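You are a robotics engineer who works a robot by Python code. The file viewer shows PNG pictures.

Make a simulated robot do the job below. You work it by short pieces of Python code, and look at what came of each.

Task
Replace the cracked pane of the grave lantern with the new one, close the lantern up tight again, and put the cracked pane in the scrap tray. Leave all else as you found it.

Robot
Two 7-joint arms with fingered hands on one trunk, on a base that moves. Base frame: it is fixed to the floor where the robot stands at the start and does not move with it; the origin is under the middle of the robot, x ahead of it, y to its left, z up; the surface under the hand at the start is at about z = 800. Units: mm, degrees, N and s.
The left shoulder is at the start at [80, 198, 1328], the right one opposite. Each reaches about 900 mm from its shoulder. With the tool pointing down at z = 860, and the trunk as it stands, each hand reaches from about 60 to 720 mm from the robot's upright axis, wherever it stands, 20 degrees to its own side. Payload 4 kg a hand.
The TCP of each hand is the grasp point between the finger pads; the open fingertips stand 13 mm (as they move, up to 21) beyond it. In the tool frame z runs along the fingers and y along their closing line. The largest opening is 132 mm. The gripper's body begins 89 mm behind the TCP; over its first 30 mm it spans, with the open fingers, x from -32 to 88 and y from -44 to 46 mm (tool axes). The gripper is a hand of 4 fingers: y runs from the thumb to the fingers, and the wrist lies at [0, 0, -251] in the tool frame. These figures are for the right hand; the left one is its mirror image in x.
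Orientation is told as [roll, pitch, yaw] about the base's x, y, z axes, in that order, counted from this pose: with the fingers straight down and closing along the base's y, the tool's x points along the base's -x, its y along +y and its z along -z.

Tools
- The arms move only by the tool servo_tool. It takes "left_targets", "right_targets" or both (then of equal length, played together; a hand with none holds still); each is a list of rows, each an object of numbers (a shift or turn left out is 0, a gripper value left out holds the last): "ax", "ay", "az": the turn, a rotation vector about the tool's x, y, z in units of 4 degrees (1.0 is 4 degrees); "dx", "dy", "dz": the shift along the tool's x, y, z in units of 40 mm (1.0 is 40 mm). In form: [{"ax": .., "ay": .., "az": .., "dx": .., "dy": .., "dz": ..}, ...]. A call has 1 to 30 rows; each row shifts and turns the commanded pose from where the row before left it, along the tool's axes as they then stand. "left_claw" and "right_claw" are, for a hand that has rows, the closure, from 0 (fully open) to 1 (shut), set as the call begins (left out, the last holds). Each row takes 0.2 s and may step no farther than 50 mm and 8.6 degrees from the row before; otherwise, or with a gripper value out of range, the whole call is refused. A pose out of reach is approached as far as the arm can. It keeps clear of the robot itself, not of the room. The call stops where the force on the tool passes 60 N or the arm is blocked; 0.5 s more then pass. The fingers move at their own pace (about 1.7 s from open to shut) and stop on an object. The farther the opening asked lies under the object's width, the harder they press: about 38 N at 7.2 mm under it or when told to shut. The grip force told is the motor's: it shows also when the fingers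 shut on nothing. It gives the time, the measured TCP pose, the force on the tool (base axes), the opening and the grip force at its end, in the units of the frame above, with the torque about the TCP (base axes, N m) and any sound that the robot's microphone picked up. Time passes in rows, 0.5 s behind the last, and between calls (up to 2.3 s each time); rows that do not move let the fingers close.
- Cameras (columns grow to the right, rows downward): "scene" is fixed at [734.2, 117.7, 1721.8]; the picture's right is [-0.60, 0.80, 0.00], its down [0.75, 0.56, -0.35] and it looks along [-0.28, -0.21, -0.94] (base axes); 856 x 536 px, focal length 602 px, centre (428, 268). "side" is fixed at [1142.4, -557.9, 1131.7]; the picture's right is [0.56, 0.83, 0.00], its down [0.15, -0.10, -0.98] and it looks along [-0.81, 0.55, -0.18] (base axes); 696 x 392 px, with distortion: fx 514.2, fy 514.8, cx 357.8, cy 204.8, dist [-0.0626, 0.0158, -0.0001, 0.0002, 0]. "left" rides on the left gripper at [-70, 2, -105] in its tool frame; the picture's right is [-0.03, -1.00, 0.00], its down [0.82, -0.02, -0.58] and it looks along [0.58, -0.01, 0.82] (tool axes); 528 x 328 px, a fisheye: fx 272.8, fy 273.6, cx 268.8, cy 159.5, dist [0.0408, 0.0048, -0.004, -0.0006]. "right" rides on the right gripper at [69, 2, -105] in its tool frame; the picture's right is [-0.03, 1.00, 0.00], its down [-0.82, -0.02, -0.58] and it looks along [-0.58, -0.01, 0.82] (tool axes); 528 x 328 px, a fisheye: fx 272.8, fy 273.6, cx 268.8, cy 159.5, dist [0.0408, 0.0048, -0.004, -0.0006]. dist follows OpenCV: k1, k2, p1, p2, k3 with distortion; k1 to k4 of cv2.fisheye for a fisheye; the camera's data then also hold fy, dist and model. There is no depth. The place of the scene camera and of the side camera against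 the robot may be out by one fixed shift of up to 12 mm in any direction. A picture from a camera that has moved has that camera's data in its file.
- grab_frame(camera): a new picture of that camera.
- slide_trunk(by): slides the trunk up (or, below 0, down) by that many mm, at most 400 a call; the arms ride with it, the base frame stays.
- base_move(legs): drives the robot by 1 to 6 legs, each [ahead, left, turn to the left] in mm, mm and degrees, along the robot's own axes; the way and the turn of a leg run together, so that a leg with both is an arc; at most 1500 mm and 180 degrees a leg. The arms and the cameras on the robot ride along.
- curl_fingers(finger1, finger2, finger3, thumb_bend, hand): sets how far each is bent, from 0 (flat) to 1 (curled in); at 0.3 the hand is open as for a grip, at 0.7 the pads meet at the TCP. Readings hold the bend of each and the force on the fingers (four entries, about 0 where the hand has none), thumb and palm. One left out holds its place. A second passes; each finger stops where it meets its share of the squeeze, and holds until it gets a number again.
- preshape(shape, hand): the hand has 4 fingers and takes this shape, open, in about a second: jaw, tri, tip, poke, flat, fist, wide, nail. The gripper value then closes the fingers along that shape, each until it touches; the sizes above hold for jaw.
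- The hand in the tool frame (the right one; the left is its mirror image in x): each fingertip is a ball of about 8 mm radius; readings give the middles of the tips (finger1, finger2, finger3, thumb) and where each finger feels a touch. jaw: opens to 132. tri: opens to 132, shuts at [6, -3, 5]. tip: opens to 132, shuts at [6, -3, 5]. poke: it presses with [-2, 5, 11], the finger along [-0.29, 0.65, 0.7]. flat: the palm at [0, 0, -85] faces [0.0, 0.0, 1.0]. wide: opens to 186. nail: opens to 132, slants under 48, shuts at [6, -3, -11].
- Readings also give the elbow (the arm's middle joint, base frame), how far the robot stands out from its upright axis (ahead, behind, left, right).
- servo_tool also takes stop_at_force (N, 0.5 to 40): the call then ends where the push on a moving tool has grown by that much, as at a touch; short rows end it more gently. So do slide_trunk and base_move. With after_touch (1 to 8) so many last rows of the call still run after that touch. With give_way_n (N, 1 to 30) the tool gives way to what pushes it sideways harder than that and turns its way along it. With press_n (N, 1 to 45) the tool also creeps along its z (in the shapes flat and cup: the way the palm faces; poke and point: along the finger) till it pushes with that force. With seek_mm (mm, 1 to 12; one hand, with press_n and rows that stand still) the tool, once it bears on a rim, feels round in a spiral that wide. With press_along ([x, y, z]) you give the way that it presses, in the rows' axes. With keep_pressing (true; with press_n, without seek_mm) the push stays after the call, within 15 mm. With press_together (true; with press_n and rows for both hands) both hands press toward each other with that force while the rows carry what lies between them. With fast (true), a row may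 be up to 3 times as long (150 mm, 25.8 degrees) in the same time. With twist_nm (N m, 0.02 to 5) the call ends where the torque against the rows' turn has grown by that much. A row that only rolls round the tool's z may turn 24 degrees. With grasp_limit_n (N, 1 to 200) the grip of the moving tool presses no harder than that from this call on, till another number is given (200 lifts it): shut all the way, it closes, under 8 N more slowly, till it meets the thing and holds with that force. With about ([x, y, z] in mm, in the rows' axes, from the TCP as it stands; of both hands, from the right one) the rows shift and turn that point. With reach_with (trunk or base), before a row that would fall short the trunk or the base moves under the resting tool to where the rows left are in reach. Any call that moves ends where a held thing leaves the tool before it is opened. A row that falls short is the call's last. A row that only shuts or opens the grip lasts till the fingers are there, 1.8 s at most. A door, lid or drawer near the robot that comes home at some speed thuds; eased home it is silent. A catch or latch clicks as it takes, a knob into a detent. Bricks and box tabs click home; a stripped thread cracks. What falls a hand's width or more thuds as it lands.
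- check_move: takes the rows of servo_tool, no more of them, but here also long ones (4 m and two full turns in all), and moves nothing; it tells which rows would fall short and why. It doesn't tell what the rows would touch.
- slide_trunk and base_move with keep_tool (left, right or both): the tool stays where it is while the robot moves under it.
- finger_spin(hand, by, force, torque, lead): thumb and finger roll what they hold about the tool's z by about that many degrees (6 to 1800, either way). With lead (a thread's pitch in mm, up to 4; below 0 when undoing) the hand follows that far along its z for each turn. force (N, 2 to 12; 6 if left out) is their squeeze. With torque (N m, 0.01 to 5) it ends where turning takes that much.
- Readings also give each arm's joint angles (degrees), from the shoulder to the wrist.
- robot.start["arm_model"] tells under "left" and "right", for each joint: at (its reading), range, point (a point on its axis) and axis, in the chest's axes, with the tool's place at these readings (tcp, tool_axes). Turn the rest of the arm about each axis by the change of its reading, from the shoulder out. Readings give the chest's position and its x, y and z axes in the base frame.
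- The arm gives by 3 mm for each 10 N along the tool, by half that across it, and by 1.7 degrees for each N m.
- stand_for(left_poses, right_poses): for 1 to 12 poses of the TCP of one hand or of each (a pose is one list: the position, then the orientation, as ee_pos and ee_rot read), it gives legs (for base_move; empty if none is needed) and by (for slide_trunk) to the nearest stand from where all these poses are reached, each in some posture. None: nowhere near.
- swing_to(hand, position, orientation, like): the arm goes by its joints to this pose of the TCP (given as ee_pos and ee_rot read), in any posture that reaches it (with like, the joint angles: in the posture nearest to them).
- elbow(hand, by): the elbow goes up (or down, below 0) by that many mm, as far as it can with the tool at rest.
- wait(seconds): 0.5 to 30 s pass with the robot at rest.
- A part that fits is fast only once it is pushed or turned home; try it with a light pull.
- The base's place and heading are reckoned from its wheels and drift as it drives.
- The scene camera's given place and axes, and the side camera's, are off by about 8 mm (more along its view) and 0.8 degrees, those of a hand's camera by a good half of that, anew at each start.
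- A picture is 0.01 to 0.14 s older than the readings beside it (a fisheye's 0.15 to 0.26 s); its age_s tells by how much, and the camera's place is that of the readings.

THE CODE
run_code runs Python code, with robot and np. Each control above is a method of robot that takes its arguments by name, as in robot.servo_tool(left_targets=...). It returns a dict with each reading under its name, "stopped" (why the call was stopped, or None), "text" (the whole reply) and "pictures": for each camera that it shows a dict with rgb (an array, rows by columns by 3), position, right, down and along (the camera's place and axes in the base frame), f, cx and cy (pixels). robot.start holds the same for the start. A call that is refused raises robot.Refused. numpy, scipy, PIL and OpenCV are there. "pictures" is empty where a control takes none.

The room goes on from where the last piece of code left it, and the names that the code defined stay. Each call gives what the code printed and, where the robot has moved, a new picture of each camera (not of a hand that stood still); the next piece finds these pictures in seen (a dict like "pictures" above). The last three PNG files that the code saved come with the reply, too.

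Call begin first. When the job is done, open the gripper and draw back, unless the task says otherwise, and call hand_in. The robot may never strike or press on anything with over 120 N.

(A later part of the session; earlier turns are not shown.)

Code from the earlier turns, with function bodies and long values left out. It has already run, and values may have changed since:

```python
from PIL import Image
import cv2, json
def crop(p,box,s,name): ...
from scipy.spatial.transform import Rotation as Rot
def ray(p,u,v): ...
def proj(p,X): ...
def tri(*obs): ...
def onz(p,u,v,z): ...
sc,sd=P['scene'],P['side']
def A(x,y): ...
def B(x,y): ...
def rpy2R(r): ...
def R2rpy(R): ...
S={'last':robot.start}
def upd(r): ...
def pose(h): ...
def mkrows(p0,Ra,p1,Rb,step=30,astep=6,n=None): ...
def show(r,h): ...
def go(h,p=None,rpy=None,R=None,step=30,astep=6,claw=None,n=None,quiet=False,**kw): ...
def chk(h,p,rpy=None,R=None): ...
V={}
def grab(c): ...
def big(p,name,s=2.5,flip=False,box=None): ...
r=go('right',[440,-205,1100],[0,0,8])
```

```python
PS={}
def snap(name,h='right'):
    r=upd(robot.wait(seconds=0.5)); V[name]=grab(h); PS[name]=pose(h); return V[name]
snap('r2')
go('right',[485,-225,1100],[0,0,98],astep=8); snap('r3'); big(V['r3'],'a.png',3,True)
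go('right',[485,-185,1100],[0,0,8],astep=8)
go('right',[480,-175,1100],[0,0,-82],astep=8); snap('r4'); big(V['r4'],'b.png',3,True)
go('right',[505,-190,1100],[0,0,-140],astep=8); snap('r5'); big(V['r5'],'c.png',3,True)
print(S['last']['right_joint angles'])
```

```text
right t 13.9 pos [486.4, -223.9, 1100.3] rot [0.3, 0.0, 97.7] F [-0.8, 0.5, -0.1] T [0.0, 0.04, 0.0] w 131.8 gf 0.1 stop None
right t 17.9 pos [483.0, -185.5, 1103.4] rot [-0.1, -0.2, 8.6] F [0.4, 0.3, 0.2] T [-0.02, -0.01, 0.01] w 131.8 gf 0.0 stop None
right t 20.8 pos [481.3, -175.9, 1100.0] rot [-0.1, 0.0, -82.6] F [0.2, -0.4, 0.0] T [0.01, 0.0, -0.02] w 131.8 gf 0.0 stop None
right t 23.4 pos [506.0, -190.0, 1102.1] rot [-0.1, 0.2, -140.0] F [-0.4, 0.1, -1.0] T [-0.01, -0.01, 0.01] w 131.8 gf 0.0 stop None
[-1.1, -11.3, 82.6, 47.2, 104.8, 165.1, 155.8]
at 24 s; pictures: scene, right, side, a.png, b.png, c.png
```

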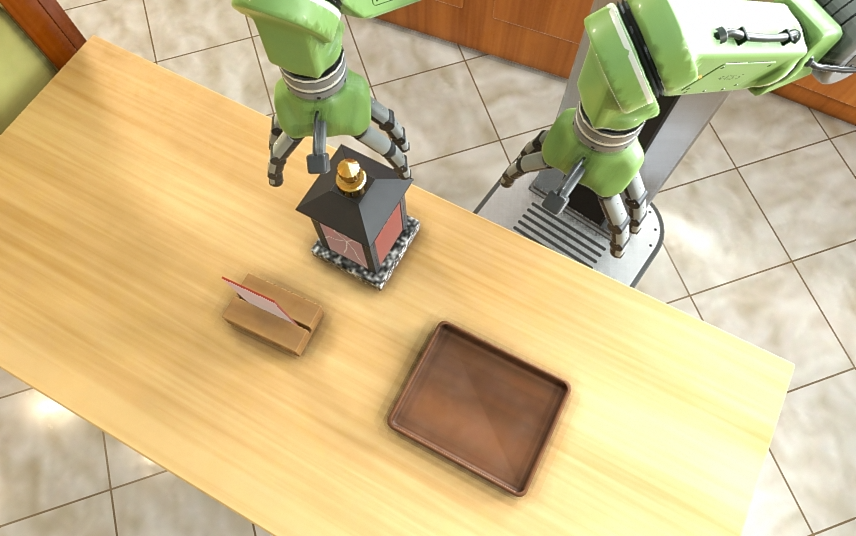

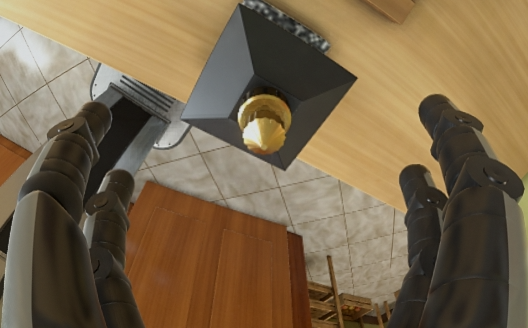

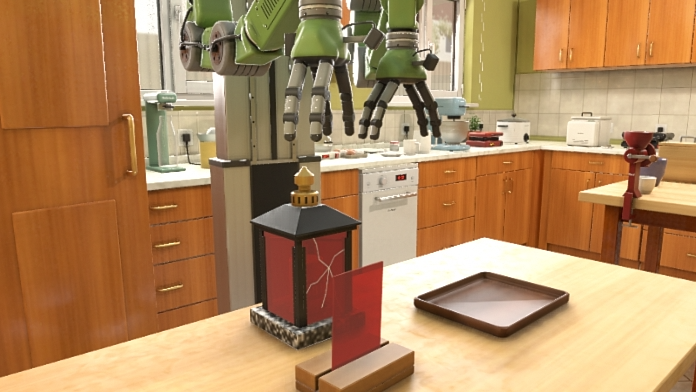

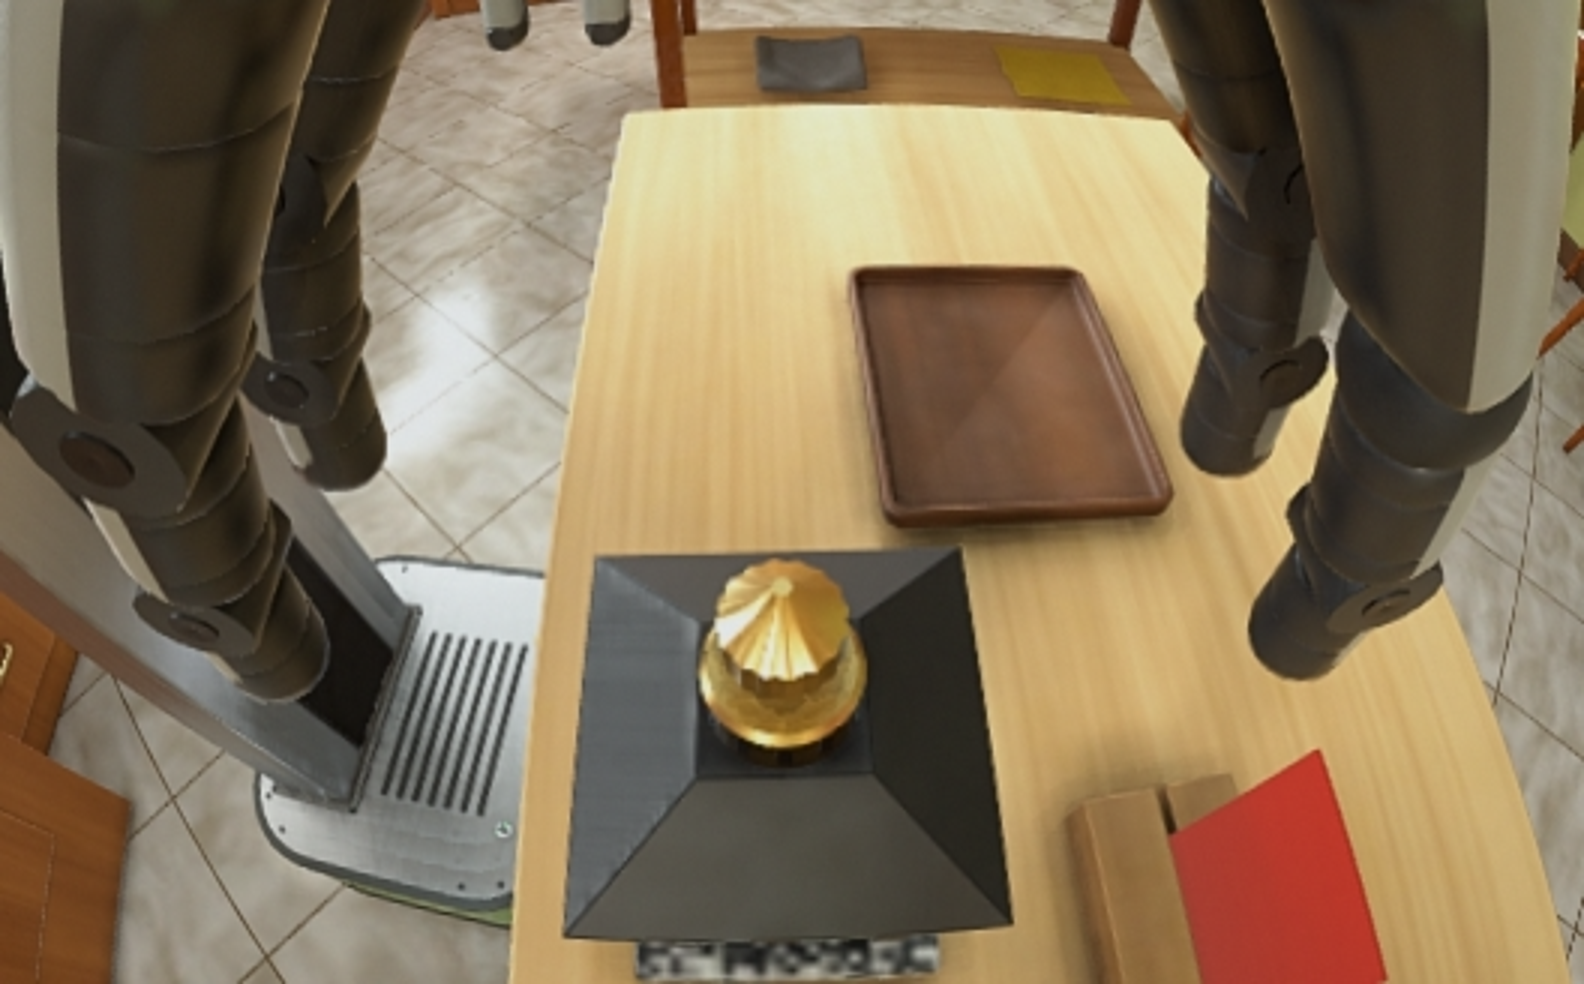

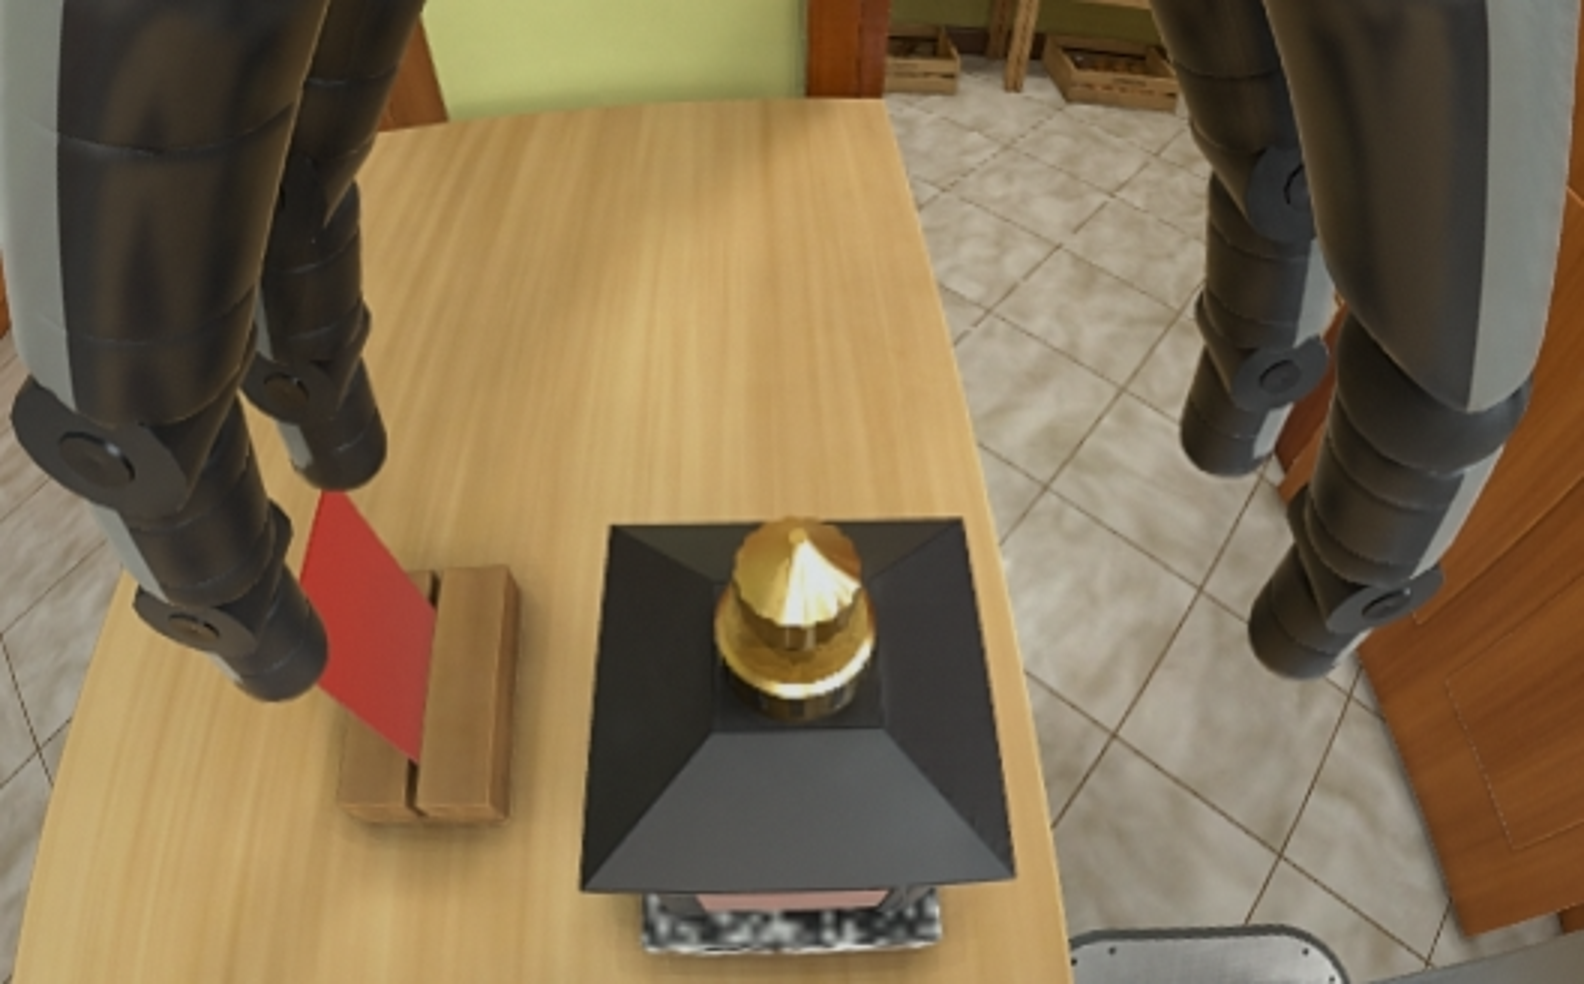

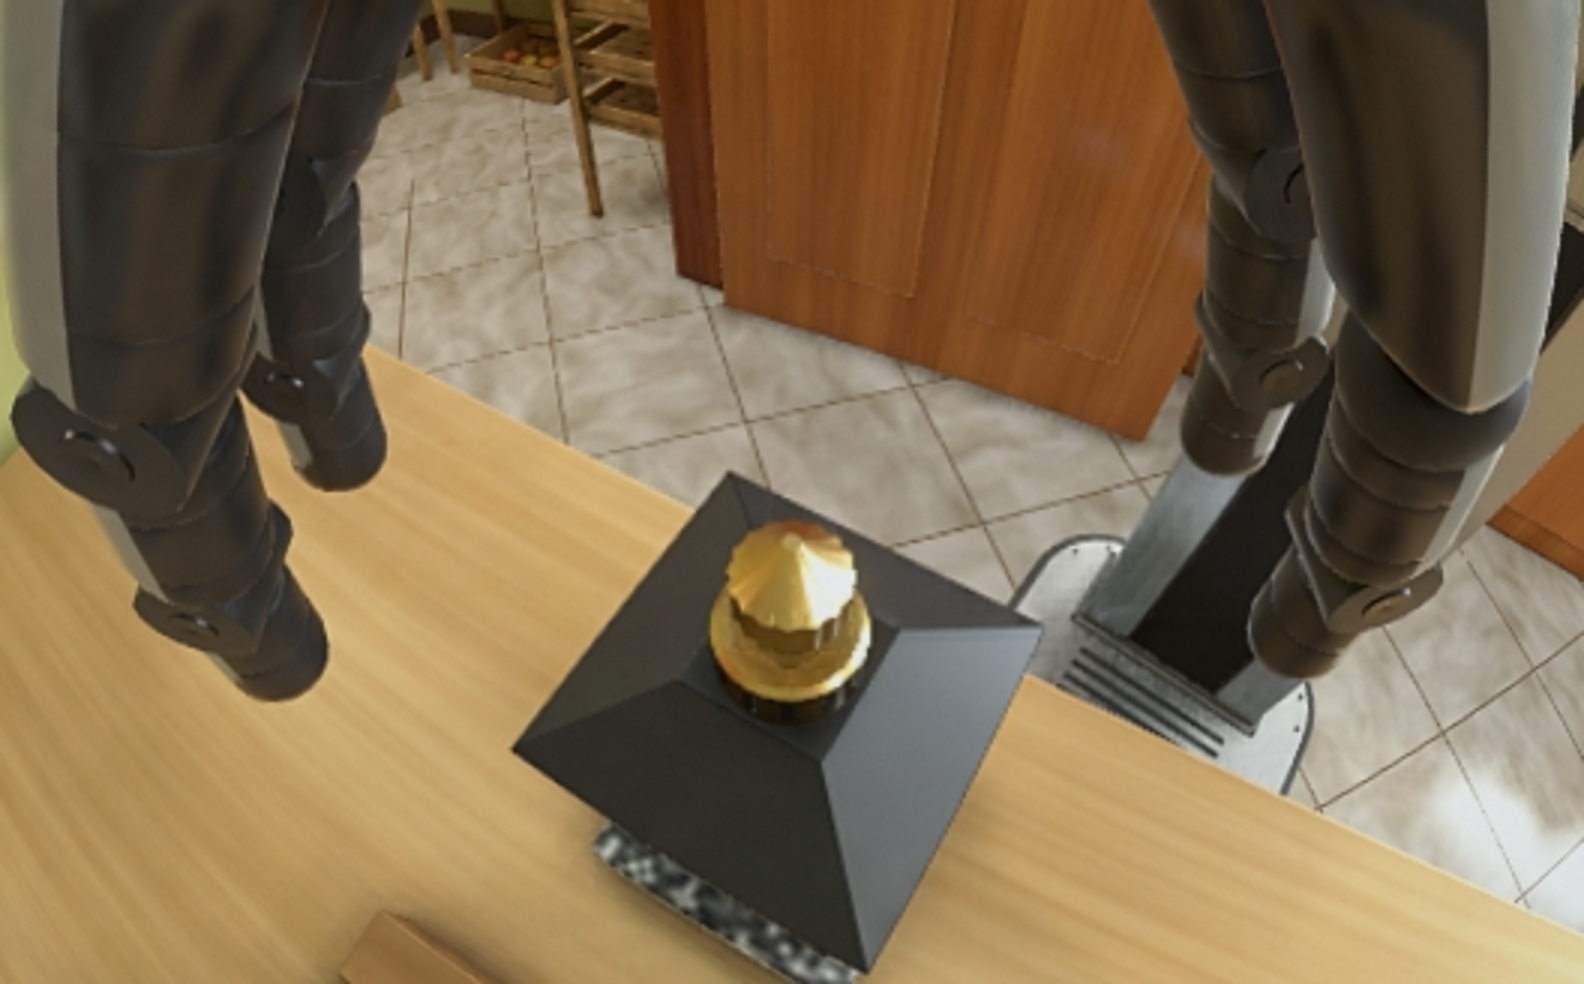

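```python
from scipy.optimize import least_squares
V['scene']=sc;V['side']=sd
def F(x,y):return ((1584-x)/3-.5,(984-y)/3-.5)
OB=[]
def add(v,d,f=F):
    for k,xy in d.items(): OB.append((v,k,np.array(f(*xy))))
add('r2',dict(PP=(630,493),PM=(977,490),MP=(598,849),MM=(1029,838),tip=(819,492),nP=(833,292),nM=(1004,286)))
add('r3',dict(MP=(595,556),PP=(961,547),MM=(563,938),PM=(1014,924),tip=(782,586),nP=(1319,749)))
add('r4',dict(PM=(610,525),MM=(963,518),PP=(581,890),MP=(1015,878),tip=(797,536)))
add('r5',dict(MM=(729,471),PM=(512,749),PP=(868,974),MP=(1043,628),tip=(793,541)))
add('r1',dict(MM=(773,243),MP=(533,245),PM=(1033,242),nP=(1076,274)))
add('scene',dict(tip=(594,176),PM=(384,357),PP=(679,506),MM=(567,97),MP=(854,237),nM=(89,629),nP=(299,725)),lambda x,y:A(x,y)[1:])
add('side',dict(tip=(337,104),PM=(303,379),PP=(565,330),MM=(122,326),nM=(452,547),nP=(652,485)),lambda x,y:B(x,y)[1:])
def corr(p,c):
    # c: shift in camera axes (mm), rotvec in camera axes (deg)
    M=np.stack([p['right'],p['down'],p['along']],1)
    q=dict(p);q['position']=p['position']+M@c[:3]
    M2=M@Rot.from_rotvec(np.radians(c[3:])).as_matrix()
    q['right'],q['down'],q['along']=M2.T
    return q
def Rz(a):return Rot.from_euler('z',a,degrees=True).as_matrix()
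def pts(x):
    cx,cy,yaw,hs,zr,zt=x[:6];c=np.array([cx,cy,0])
    d={k:c+Rz(yaw)@np.array([a*hs,b*hs,zr]) for k,a,b in [('PP',1,1),('PM',1,-1),('MP',-1,1),('MM',-1,-1)]}
    d['tip']=c+[0,0,zt];d['nP']=x[6:9];d['nM']=np.r_[x[9:11],x[8]]
    return d
def camof(v):return 'right' if v[0]=='r' else ('left' if v[0]=='l' else v)
def res(x):
    d=pts(x);C=dict(right=x[11:17],scene=x[17:23],side=x[23:29]);o=[]
    for v,k,uv in OB:o+=list((proj(corr(V[v],C[camof(v)]),d[k])[0]-uv)/0.5)
    o+=list(C['right']/[3,3,3,.35,.35,.35])+list(C['scene']/[8,8,10,.6,.6,.6])+list(C['side']/[8,8,10,.6,.6,.6])
    return np.array(o)
x0=np.r_[478,-200,8,59,966,1049,662,-192,949,679,-273,np.zeros(18)]
s=least_squares(res,x0);x=s.x
np.set_printoptions(precision=2)
cov=np.sqrt(np.diag(np.linalg.inv(s.jac.T@s.jac)))
print(x[:11],cov[:11]);print(x[11:17],cov[11:17],x[17:23],x[23:29])
for (v,k,uv),e in zip(OB,s.fun[:2*len(OB)].reshape(-1,2)*.5):print(v,k,e,end='; ')
CAL=dict(right=x[11:17],scene=x[17:23],side=x[23:29],left=np.zeros(6))
```

```text
[ 481.98 -207.17    8.19   60.51  969.54 1053.76  668.1  -197.77  951.93  686.   -279.51] [0.1  0.1  0.12 0.19 1.51 1.77 0.75 0.52 1.52 0.96 0.72]
[ 1.04  1.58  7.91  0.19  0.61 -0.55] [0.45 1.19 1.78 0.13 0.11 0.09] [ -4.08  -0.58 -12.76   0.22  -0.13  -0.51] [  8.44   0.52 -18.39   0.17  -0.76  -0.06]
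r2 PP [ 0.21 -0.22]; r2 PM [0.72 0.26]; r2 MP [0.32 0.5 ]; r2 MM [ 0.34 -0.  ]; r2 tip [0.22 0.76]; r2 nP [ 0.55 -0.23]; r2 nM [-0.32 -0.23]; r3 MP [ 0.02 -0.27]; r3 PP [ 0.33 -0.24]; r3 MM [ 0.06 -0.24]; r3 PM [ 0.2  -0.73]; r3 tip [ 0.11 -0.52]; r3 nP [-0.68 -0.69]; r4 PM [-0.24  0.5 ]; r4 MM [0.39 0.47]; r4 PP [0.3  0.95]; r4 MP [-0.07  1.04]; r4 tip [-0.43  0.38]; r5 MM [-0.52 -0.16]; r5 PM [-0.29 -0.25]; r5 PP [-0.32 -0.41]; r5 MP [-1.12  0.27]; r5 tip [-0.61 -0.74]; r1 MM [-0.16 -0.5 ]; r1 MP [ 0.05 -0.01]; r1 PM [0.85 0.23]; r1 nP [0.52 0.07]; scene tip [-0.47 -0.49]; scene PM [ 0.28 -0.17]; scene PP [0.37 0.91]; scene MM [-0.17 -0.1 ]; scene MP [-0.21  0.03]; scene nM [-0.07 -0.19]; scene nP [0.26 0.03]; side tip [0.04 0.32]; side PM [-0.34  0.33]; side PP [ 0.46 -0.16]; side MM [-0.48 -0.43]; side nM [ 0.44 -0.08]; side nP [-0.16 -0.01];
at 24 s; pictures: none, as the robot has not moved
```

```python
def cam(v): return corr(V[v],CAL[camof(v)])
def overlay(p,Xs,name,s=3,flip=True,box=None,lines=None,circ=None):
    im=np.array(Image.fromarray(p['rgb']).resize((p['rgb'].shape[1]*s,p['rgb'].shape[0]*s),Image.BICUBIC))
    for X in Xs:
        u,v=(proj(p,X)[0]+.5)*s
        cv2.circle(im,(int(u),int(v)),2,(0,255,0),-1)
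        if circ:
            cv2.circle(im,(int(u),int(v)),int(s*p['f']*circ/np.linalg.norm(X-p['position'])),(0,255,0),1)
    for a,b in (lines or []):
        L=(proj(p,np.linspace(a,b,12))+.5)*s
        cv2.polylines(im,[(L*16).astype(np.int32)],False,(0,255,255),1,cv2.LINE_AA,4)
    im=Image.fromarray(im)
    if box: im=im.crop([int(b*s) for b in box])
    if flip: im=im.rotate(180)
    im.save(name)
p,R=PS['r5'];ft=np.array(S['last']['right_fingertips'])
print(ft)
overlay(cam('r5'),[p+R@f for f in ft],'a.png',circ=8)
overlay(V['r5'],[p+R@f for f in ft],'b.png',circ=8)
```

```text
[[ 17.7  74.4   4.9]
 [-18.5  73.6   5.6]
 [-18.2 -74.5   4.8]
 [ 18.1 -74.1   5.3]]
at 24 s; pictures: a.png, b.png
```

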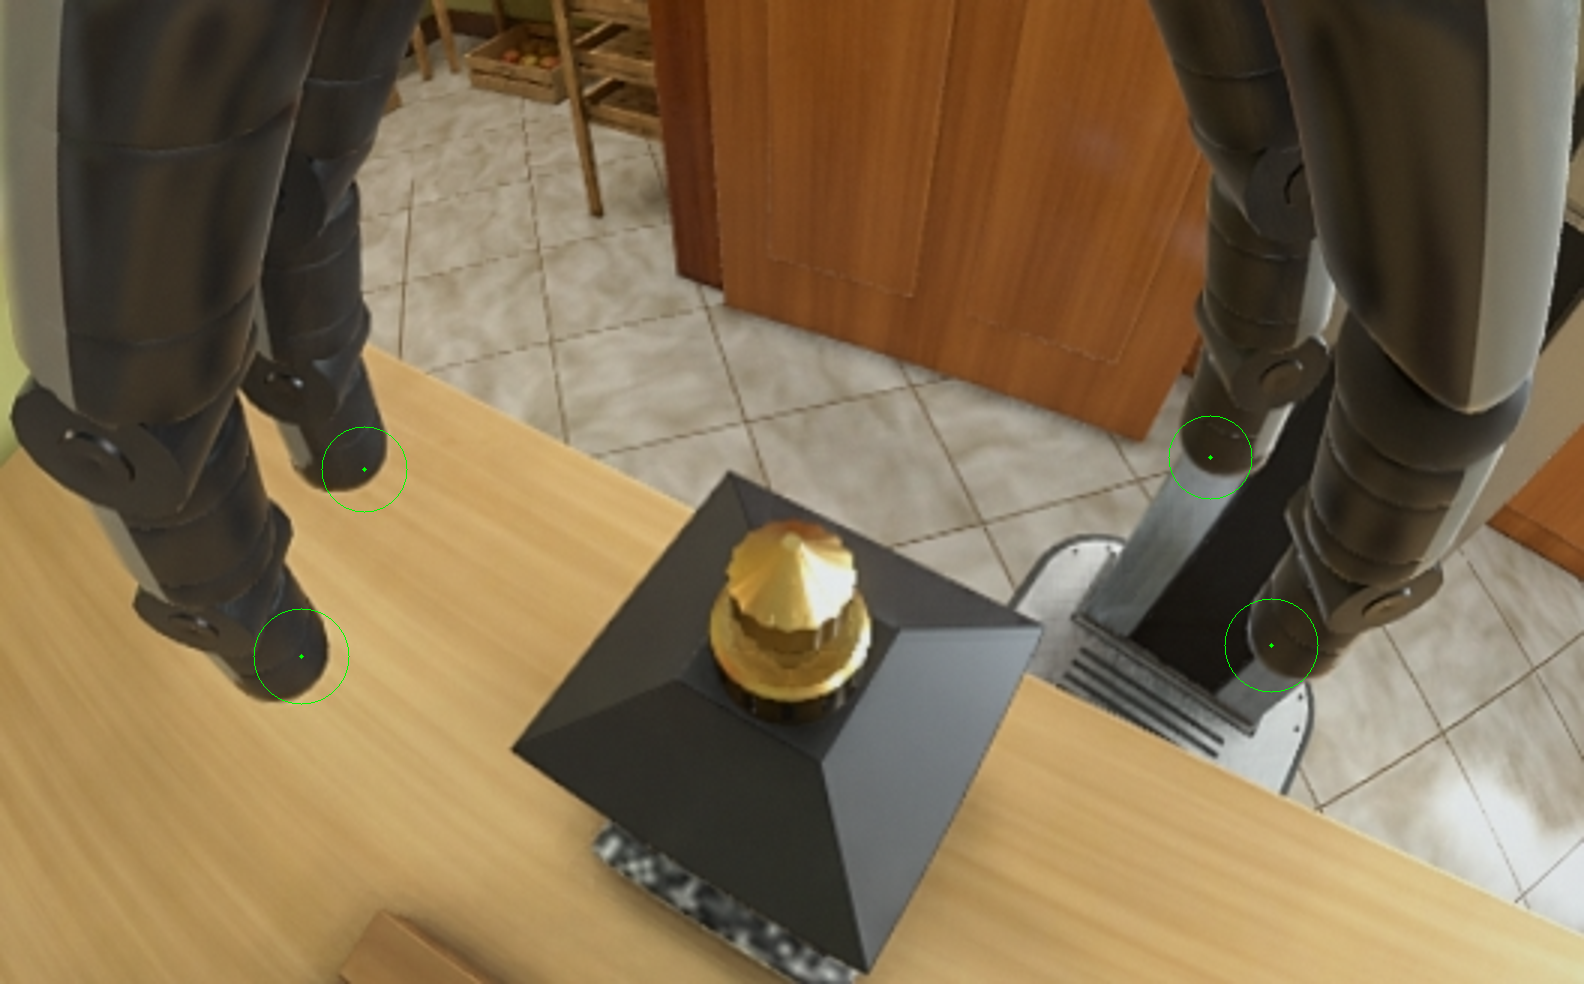

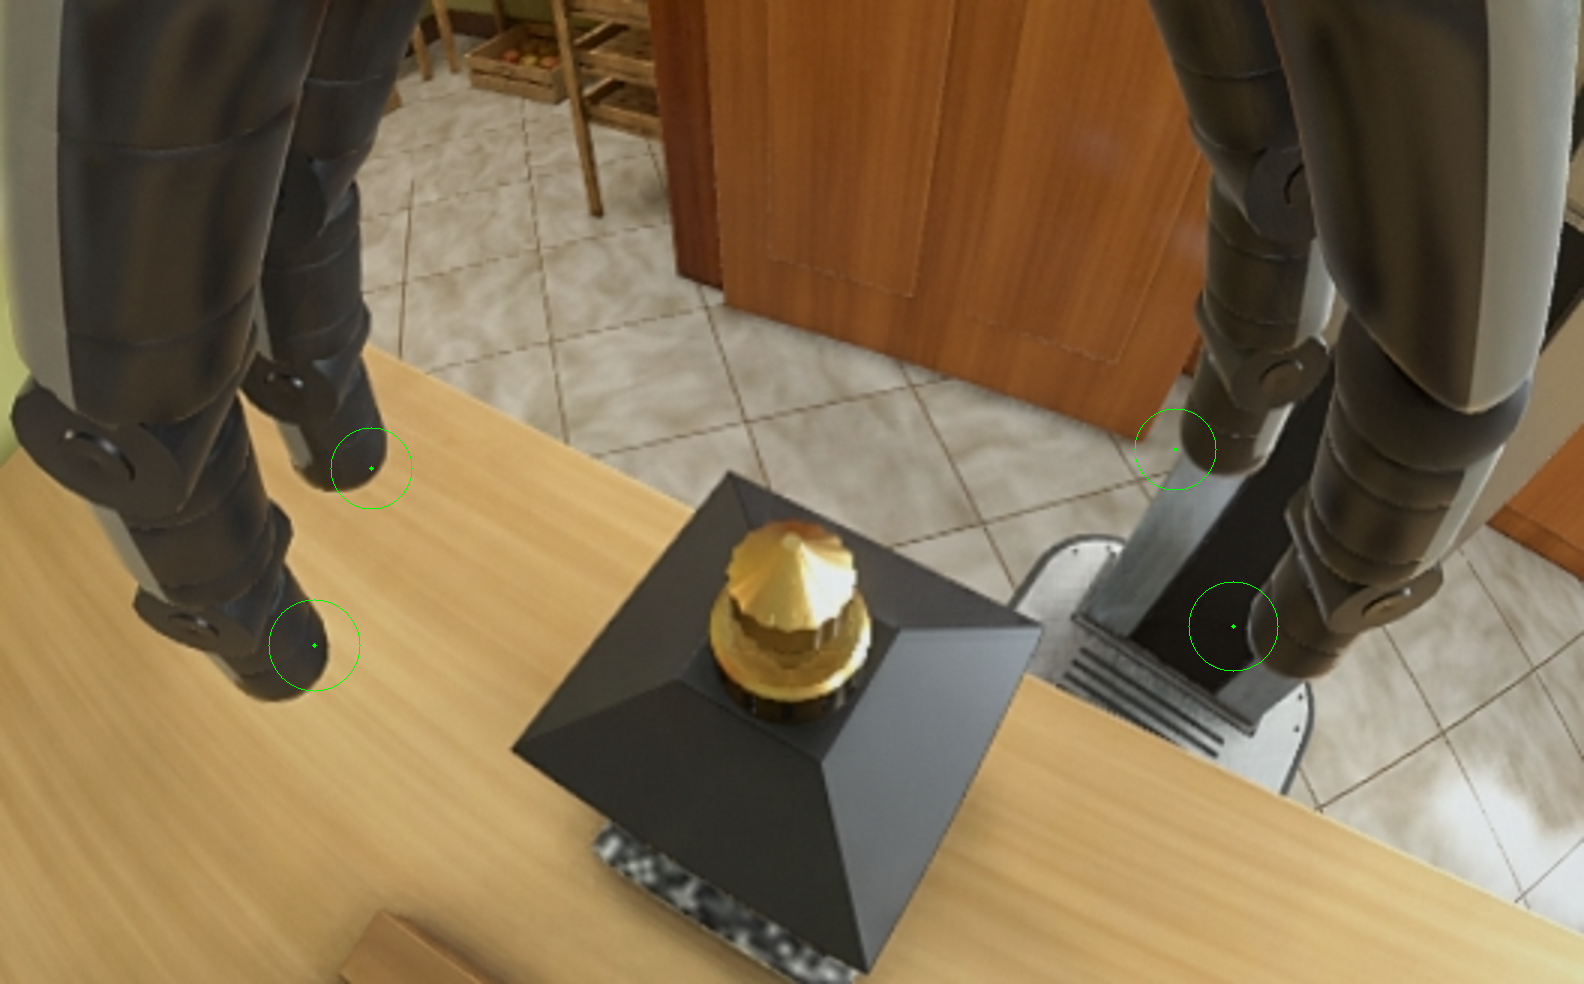

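```python
C0=np.array([482.0,-207.2,0]);YAW=8.2
go('right',[478,-205,1105],[0,0,8.2],astep=8)
r=upd(robot.preshape(shape='tip',hand='right'));print(r['right_fingertips'],r['right_bend'],r['right_gripper_width'])
def claw(h,c,n=1,**kw):
    r=upd(robot.servo_tool(**{h+'_targets':[{}]*n,h+'_claw':c},**kw));show(r,h);print('  tips',r[h+'_fingertips'],'ff',r[h+'_finger forces']);return r
r=claw('right',0.6,5)
print(r['text'])
```

```text
right t 28.1 pos [476.9, -205.1, 1103.3] rot [0.1, 0.2, 8.2] F [0.2, -0.2, 1.1] T [-0.01, 0.01, 0.02] w 131.8 gf 0.0 stop None
[[17.7, 74.4, 4.9], [-18.5, 73.6, 5.6], [-18.2, -74.5, 4.8], [18.1, -74.1, 5.3]] [0.3, 0.3, 0.3, 0.3] 131.8
right t 31.5 pos [477.1, -205.0, 1103.5] rot [0.1, 0.0, 8.0] F [0.8, 0.0, 0.5] T [-0.02, -0.01, 0.02] w 51.9 gf 0.1 stop None
  tips [[17.6, 34.4, 5.8], [-17.8, 34.0, 5.4], [-18.3, -33.6, 5.7], [18.1, -33.5, 4.6]] ff [0.0, 0.1, 0.1, 0.0, 0.0, 0.1]
clock: 31.5
left_ee_pos: [385.3, 53.6, 1088.3]
left_ee_rot: [0.0, 0.1, 0.0]
left_force: [0.0, 0.0, -0.3]
left_mean force: [0.0, 0.11, -0.15]
left_wrist_torque: [0.01, 0.04, 0.0]
left_gripper_width: 131.8
left_grip_force: 0.0
left_shape: jaw
left_bend: [0.3, 0.3, 0.3, 0.3]
left_finger forces: [0.1, 0.0, 0.1, 0.0, 0.0, 0.0]
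left_fingertips: [[-18.1, 74.4, 4.8], [18.1, 74.1, 5.1], [17.1, -73.2, 4.9], [-18.5, -73.3, 5.5]]
left_joint angles: [-25.5, -40.5, 96.3, 62.4, 104.7, 165.0, -139.8]
left_elbow: [123.5, 174.1, 1227.6]
right_ee_pos: [477.1, -205.0, 1103.5]
right_ee_rot: [0.1, 0.0, 8.0]
right_force: [0.8, 0.0, 0.5]
right_mean force: [-0.07, 0.08, 0.06]
right_wrist_torque: [-0.02, -0.01, 0.02]
right_gripper_width: 51.9
right_grip_force: 0.1
right_shape: tip
right_bend: [0.54, 0.54, 0.54, 0.54]
right_finger forces: [0.0, 0.1, 0.1, 0.0, 0.0, 0.1]
right_fingertips: [[17.6, 34.4, 5.8], [-17.8, 34.0, 5.4], [-18.3, -33.6, 5.7], [18.1, -33.5, 4.6]]
right_joint angles: [1.0, -22.7, 96.2, 43.1, 110.9, 158.4, 11.8]
right_elbow: [184.8, -196.8, 1254.0]
right joints allow a turn about the tool's z of: [160.0, -180.0]
trunk travel left (down, up): [-833.0, 7.0]
robot x, y, heading: [-2.2, -0.9, -0.2]
stands out: [534.0, 275.0, 320.0, 277.0]
chest position: [3.1, -0.4, 1420.0]
chest axes: [[1.0, 0.0, -0.0016], [0.0, 1.0, 0.0003], [0.0016, -0.0003, 1.0]]
at 32 s; pictures: scene, right, side
```

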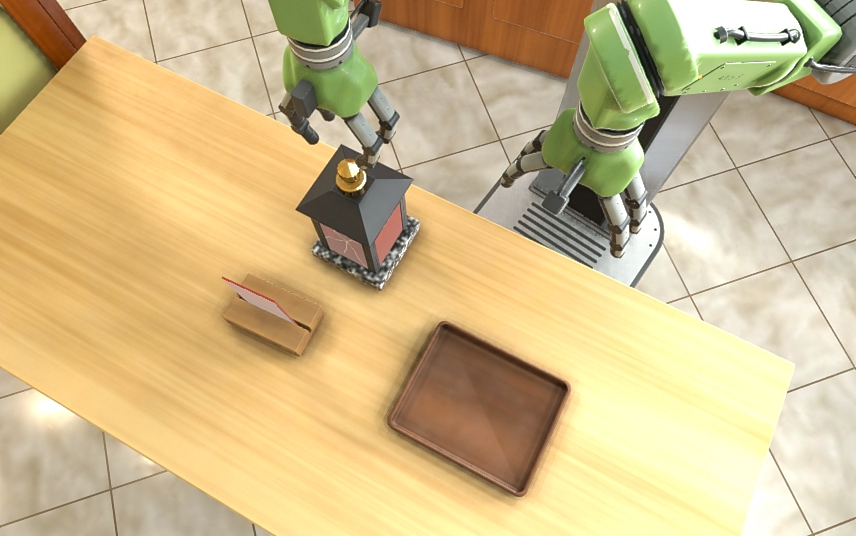

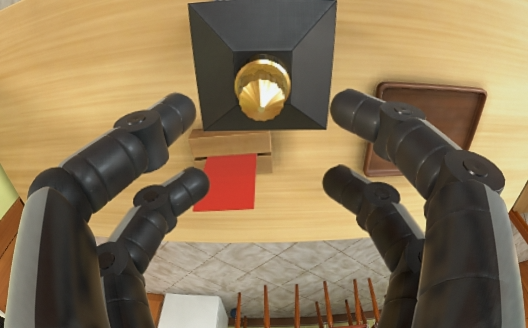

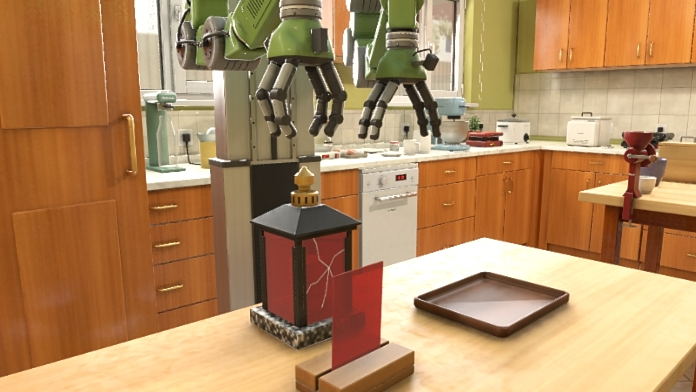

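```python
for c in [0.72,0.8,0.88,1.0]:
    r=claw('right',c,3)
big(grab('right'),'a.png',2,True)
r=claw('right',0.6,3)
r=upd(robot.preshape(shape='jaw',hand='right'))
for c in [0.8,0.9,1.0]:
    r=claw('right',c,3)
big(grab('right'),'b.png',2,True)
r=claw('right',0.6,3)
```

```text
right t 32.9 pos [477.1, -205.0, 1103.5] rot [0.1, 0.0, 8.0] F [1.0, 0.3, -0.4] T [0.03, -0.01, -0.02] w 36.0 gf 0.1 stop None
  tips [[18.3, 26.1, 5.4], [-18.0, 26.2, 4.3], [-19.0, -26.4, 4.7], [17.6, -26.9, 4.9]] ff [0.0, 0.1, 0.1, 0.0, 0.0, 0.2]
right t 33.9 pos [477.1, -205.0, 1103.5] rot [0.1, 0.0, 8.0] F [1.3, -0.6, 0.0] T [-0.04, 0.02, 0.01] w 25.9 gf 0.0 stop None
  tips [[18.2, 21.3, 5.8], [-18.2, 20.9, 4.8], [-18.7, -21.1, 5.4], [18.5, -21.1, 5.2]] ff [0.0, 0.0, 0.0, 0.1, 0.0, 0.0]
right t 34.9 pos [477.1, -205.0, 1103.5] rot [0.1, 0.0, 8.0] F [0.1, 0.6, -0.5] T [0.01, -0.03, 0.02] w 14.6 gf 0.0 stop None
  tips [[18.5, 15.4, 4.7], [-17.4, 16.0, 4.3], [-18.2, -15.1, 3.8], [18.0, -15.6, 6.0]] ff [0.0, 0.0, 0.0, 0.1, 0.0, 0.1]
right t 36.4 pos [477.1, -205.0, 1103.5] rot [0.1, 0.0, 8.0] F [-0.3, 0.5, 0.5] T [-0.01, 0.01, 0.01] w 0.3 gf 38.2 stop None
  tips [[18.1, 6.4, 5.2], [-18.3, 4.5, 4.0], [-17.7, -3.9, 4.8], [17.8, -3.3, 4.4]] ff [0.1, 0.0, 0.1, 0.0, 0.1, 0.1]
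right t 37.8 pos [477.1, -205.0, 1103.5] rot [0.1, 0.0, 8.0] F [-1.0, -0.5, 0.4] T [0.01, -0.01, 0.01] w 52.7 gf 0.1 stop None
  tips [[18.0, 34.1, 5.4], [-18.1, 34.7, 5.0], [-18.1, -33.9, 5.2], [18.6, -34.0, 5.3]] ff [0.0, 0.0, 0.0, 0.1, 0.1, 0.1]
right t 41.5 pos [477.1, -205.0, 1103.5] rot [0.1, 0.0, 8.0] F [0.2, -0.4, -1.3] T [0.02, 0.0, 0.01] w 27.5 gf 0.1 stop None
  tips [[18.1, 21.1, 5.3], [-17.8, 21.0, 5.7], [-18.6, -20.9, 5.5], [18.4, -21.0, 5.3]] ff [0.1, 0.0, 0.0, 0.0, 0.1, 0.1]
right t 42.9 pos [477.1, -205.0, 1103.5] rot [0.1, 0.0, 8.0] F [0.3, -0.9, 0.1] T [-0.01, 0.0, 0.0] w 12.4 gf 0.0 stop None
  tips [[18.1, 13.7, 4.8], [-18.0, 13.6, 5.4], [-18.4, -13.8, 5.1], [18.1, -14.4, 4.7]] ff [0.0, 0.0, 0.1, 0.0, 0.0, 0.0]
right t 44.3 pos [477.1, -205.0, 1103.5] rot [0.1, 0.0, 8.0] F [-0.3, 0.4, -0.3] T [-0.01, 0.03, 0.0] w 0.1 gf 37.8 stop None
  tips [[18.5, 6.1, 5.2], [-18.1, 4.3, 4.1], [-18.2, -4.3, 4.1], [17.5, -2.8, 4.3]] ff [0.0, 0.1, 0.0, 0.0, 0.1, 0.0]
right t 45.7 pos [477.1, -205.0, 1103.5] rot [0.1, 0.0, 8.0] F [0.3, -0.2, -0.1] T [-0.03, -0.02, -0.03] w 53.1 gf 0.1 stop None
  tips [[18.2, 34.1, 5.2], [-18.2, 34.3, 4.9], [-18.5, -34.2, 5.6], [18.6, -33.5, 4.9]] ff [0.1, 0.0, 0.0, 0.0, 0.1, 0.0]
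at 46 s; pictures: scene, side, a.png, b.png
```

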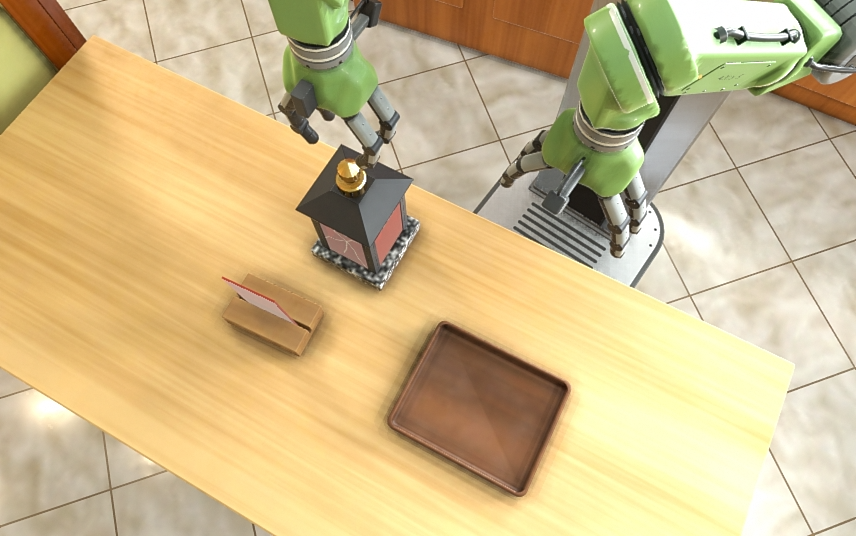

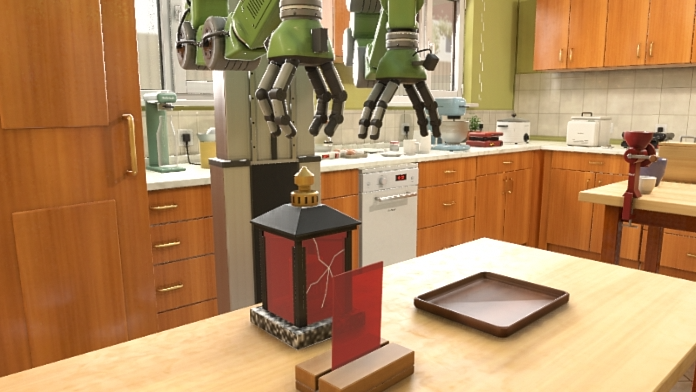

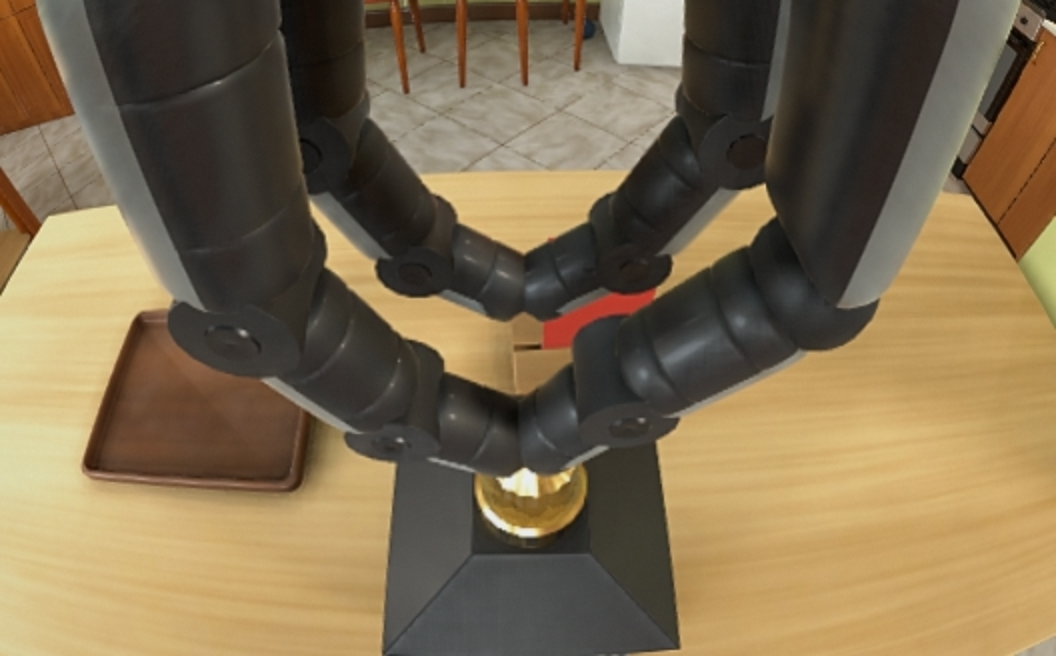

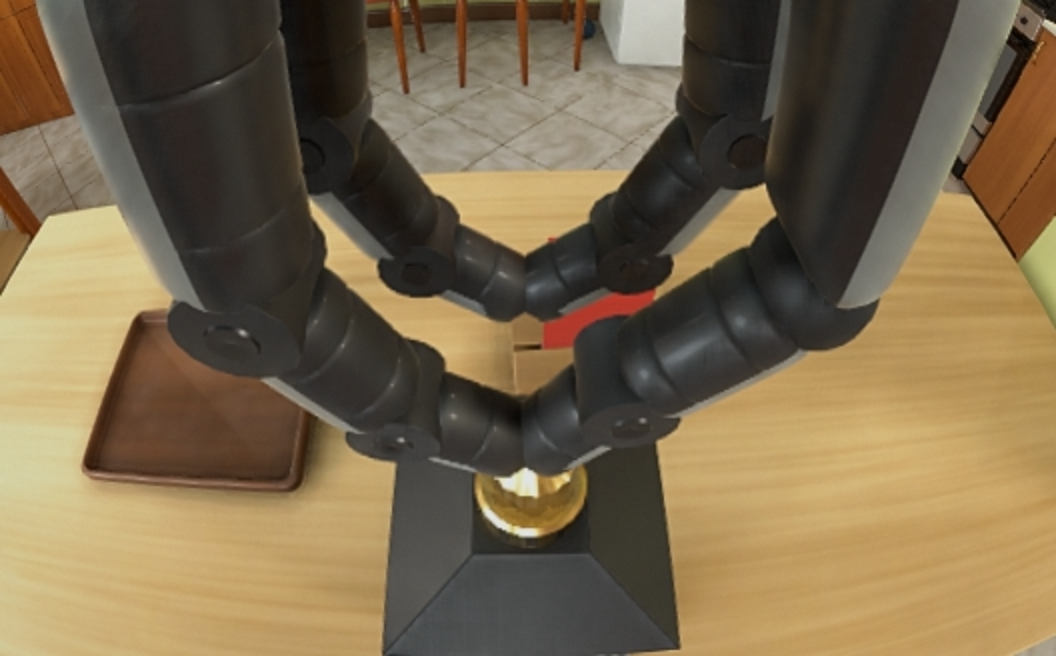

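```python
def fine(h,p,rpy=None,R=None,tol=0.5,it=3,**kw):
    for i in range(it):
        p0,Ra=pose(h)
        Rb=R if R is not None else (Ra if rpy is None else rpy2R(rpy))
        if np.linalg.norm(p0-p)<tol and np.degrees(Rot.from_matrix(Ra.T@Rb).magnitude())<0.3:break
        r=go(h,p,R=Rb,quiet=True,**kw)
        if r['stopped']:break
    show(None,h)
fine('right',[482,-207.2,1075],[0,0,8.2])
go('right',[482,-207.2,1038],[0,0,8.2],step=8,stop_at_force=4)
fine('right',[482,-207.2,1038],[0,0,8.2])
snap('r6');big(V['r6'],'a.png',3,True)
crop(grab('side'),(250,120,360,230),8,'b.png')
```

```text
right t 47.4 pos [481.8, -208.2, 1076.0] rot [0.1, -0.2, 7.9] F [0.6, 0.5, 0.3] T [-0.03, 0.0, 0.01] w 53.3 gf 0.0 stop None
right t 49.3 pos [482.0, -207.1, 1036.9] rot [-0.1, 0.5, 8.5] F [0.5, 0.2, -0.4] T [-0.01, -0.02, 0.02] w 53.3 gf 0.0 stop None
right t 51.1 pos [483.8, -206.5, 1038.6] rot [0.1, 0.0, 8.3] F [0.3, -0.4, 0.1] T [0.03, -0.02, 0.02] w 53.3 gf 0.1 stop None
at 52 s; pictures: scene, right, side, a.png, b.png
```

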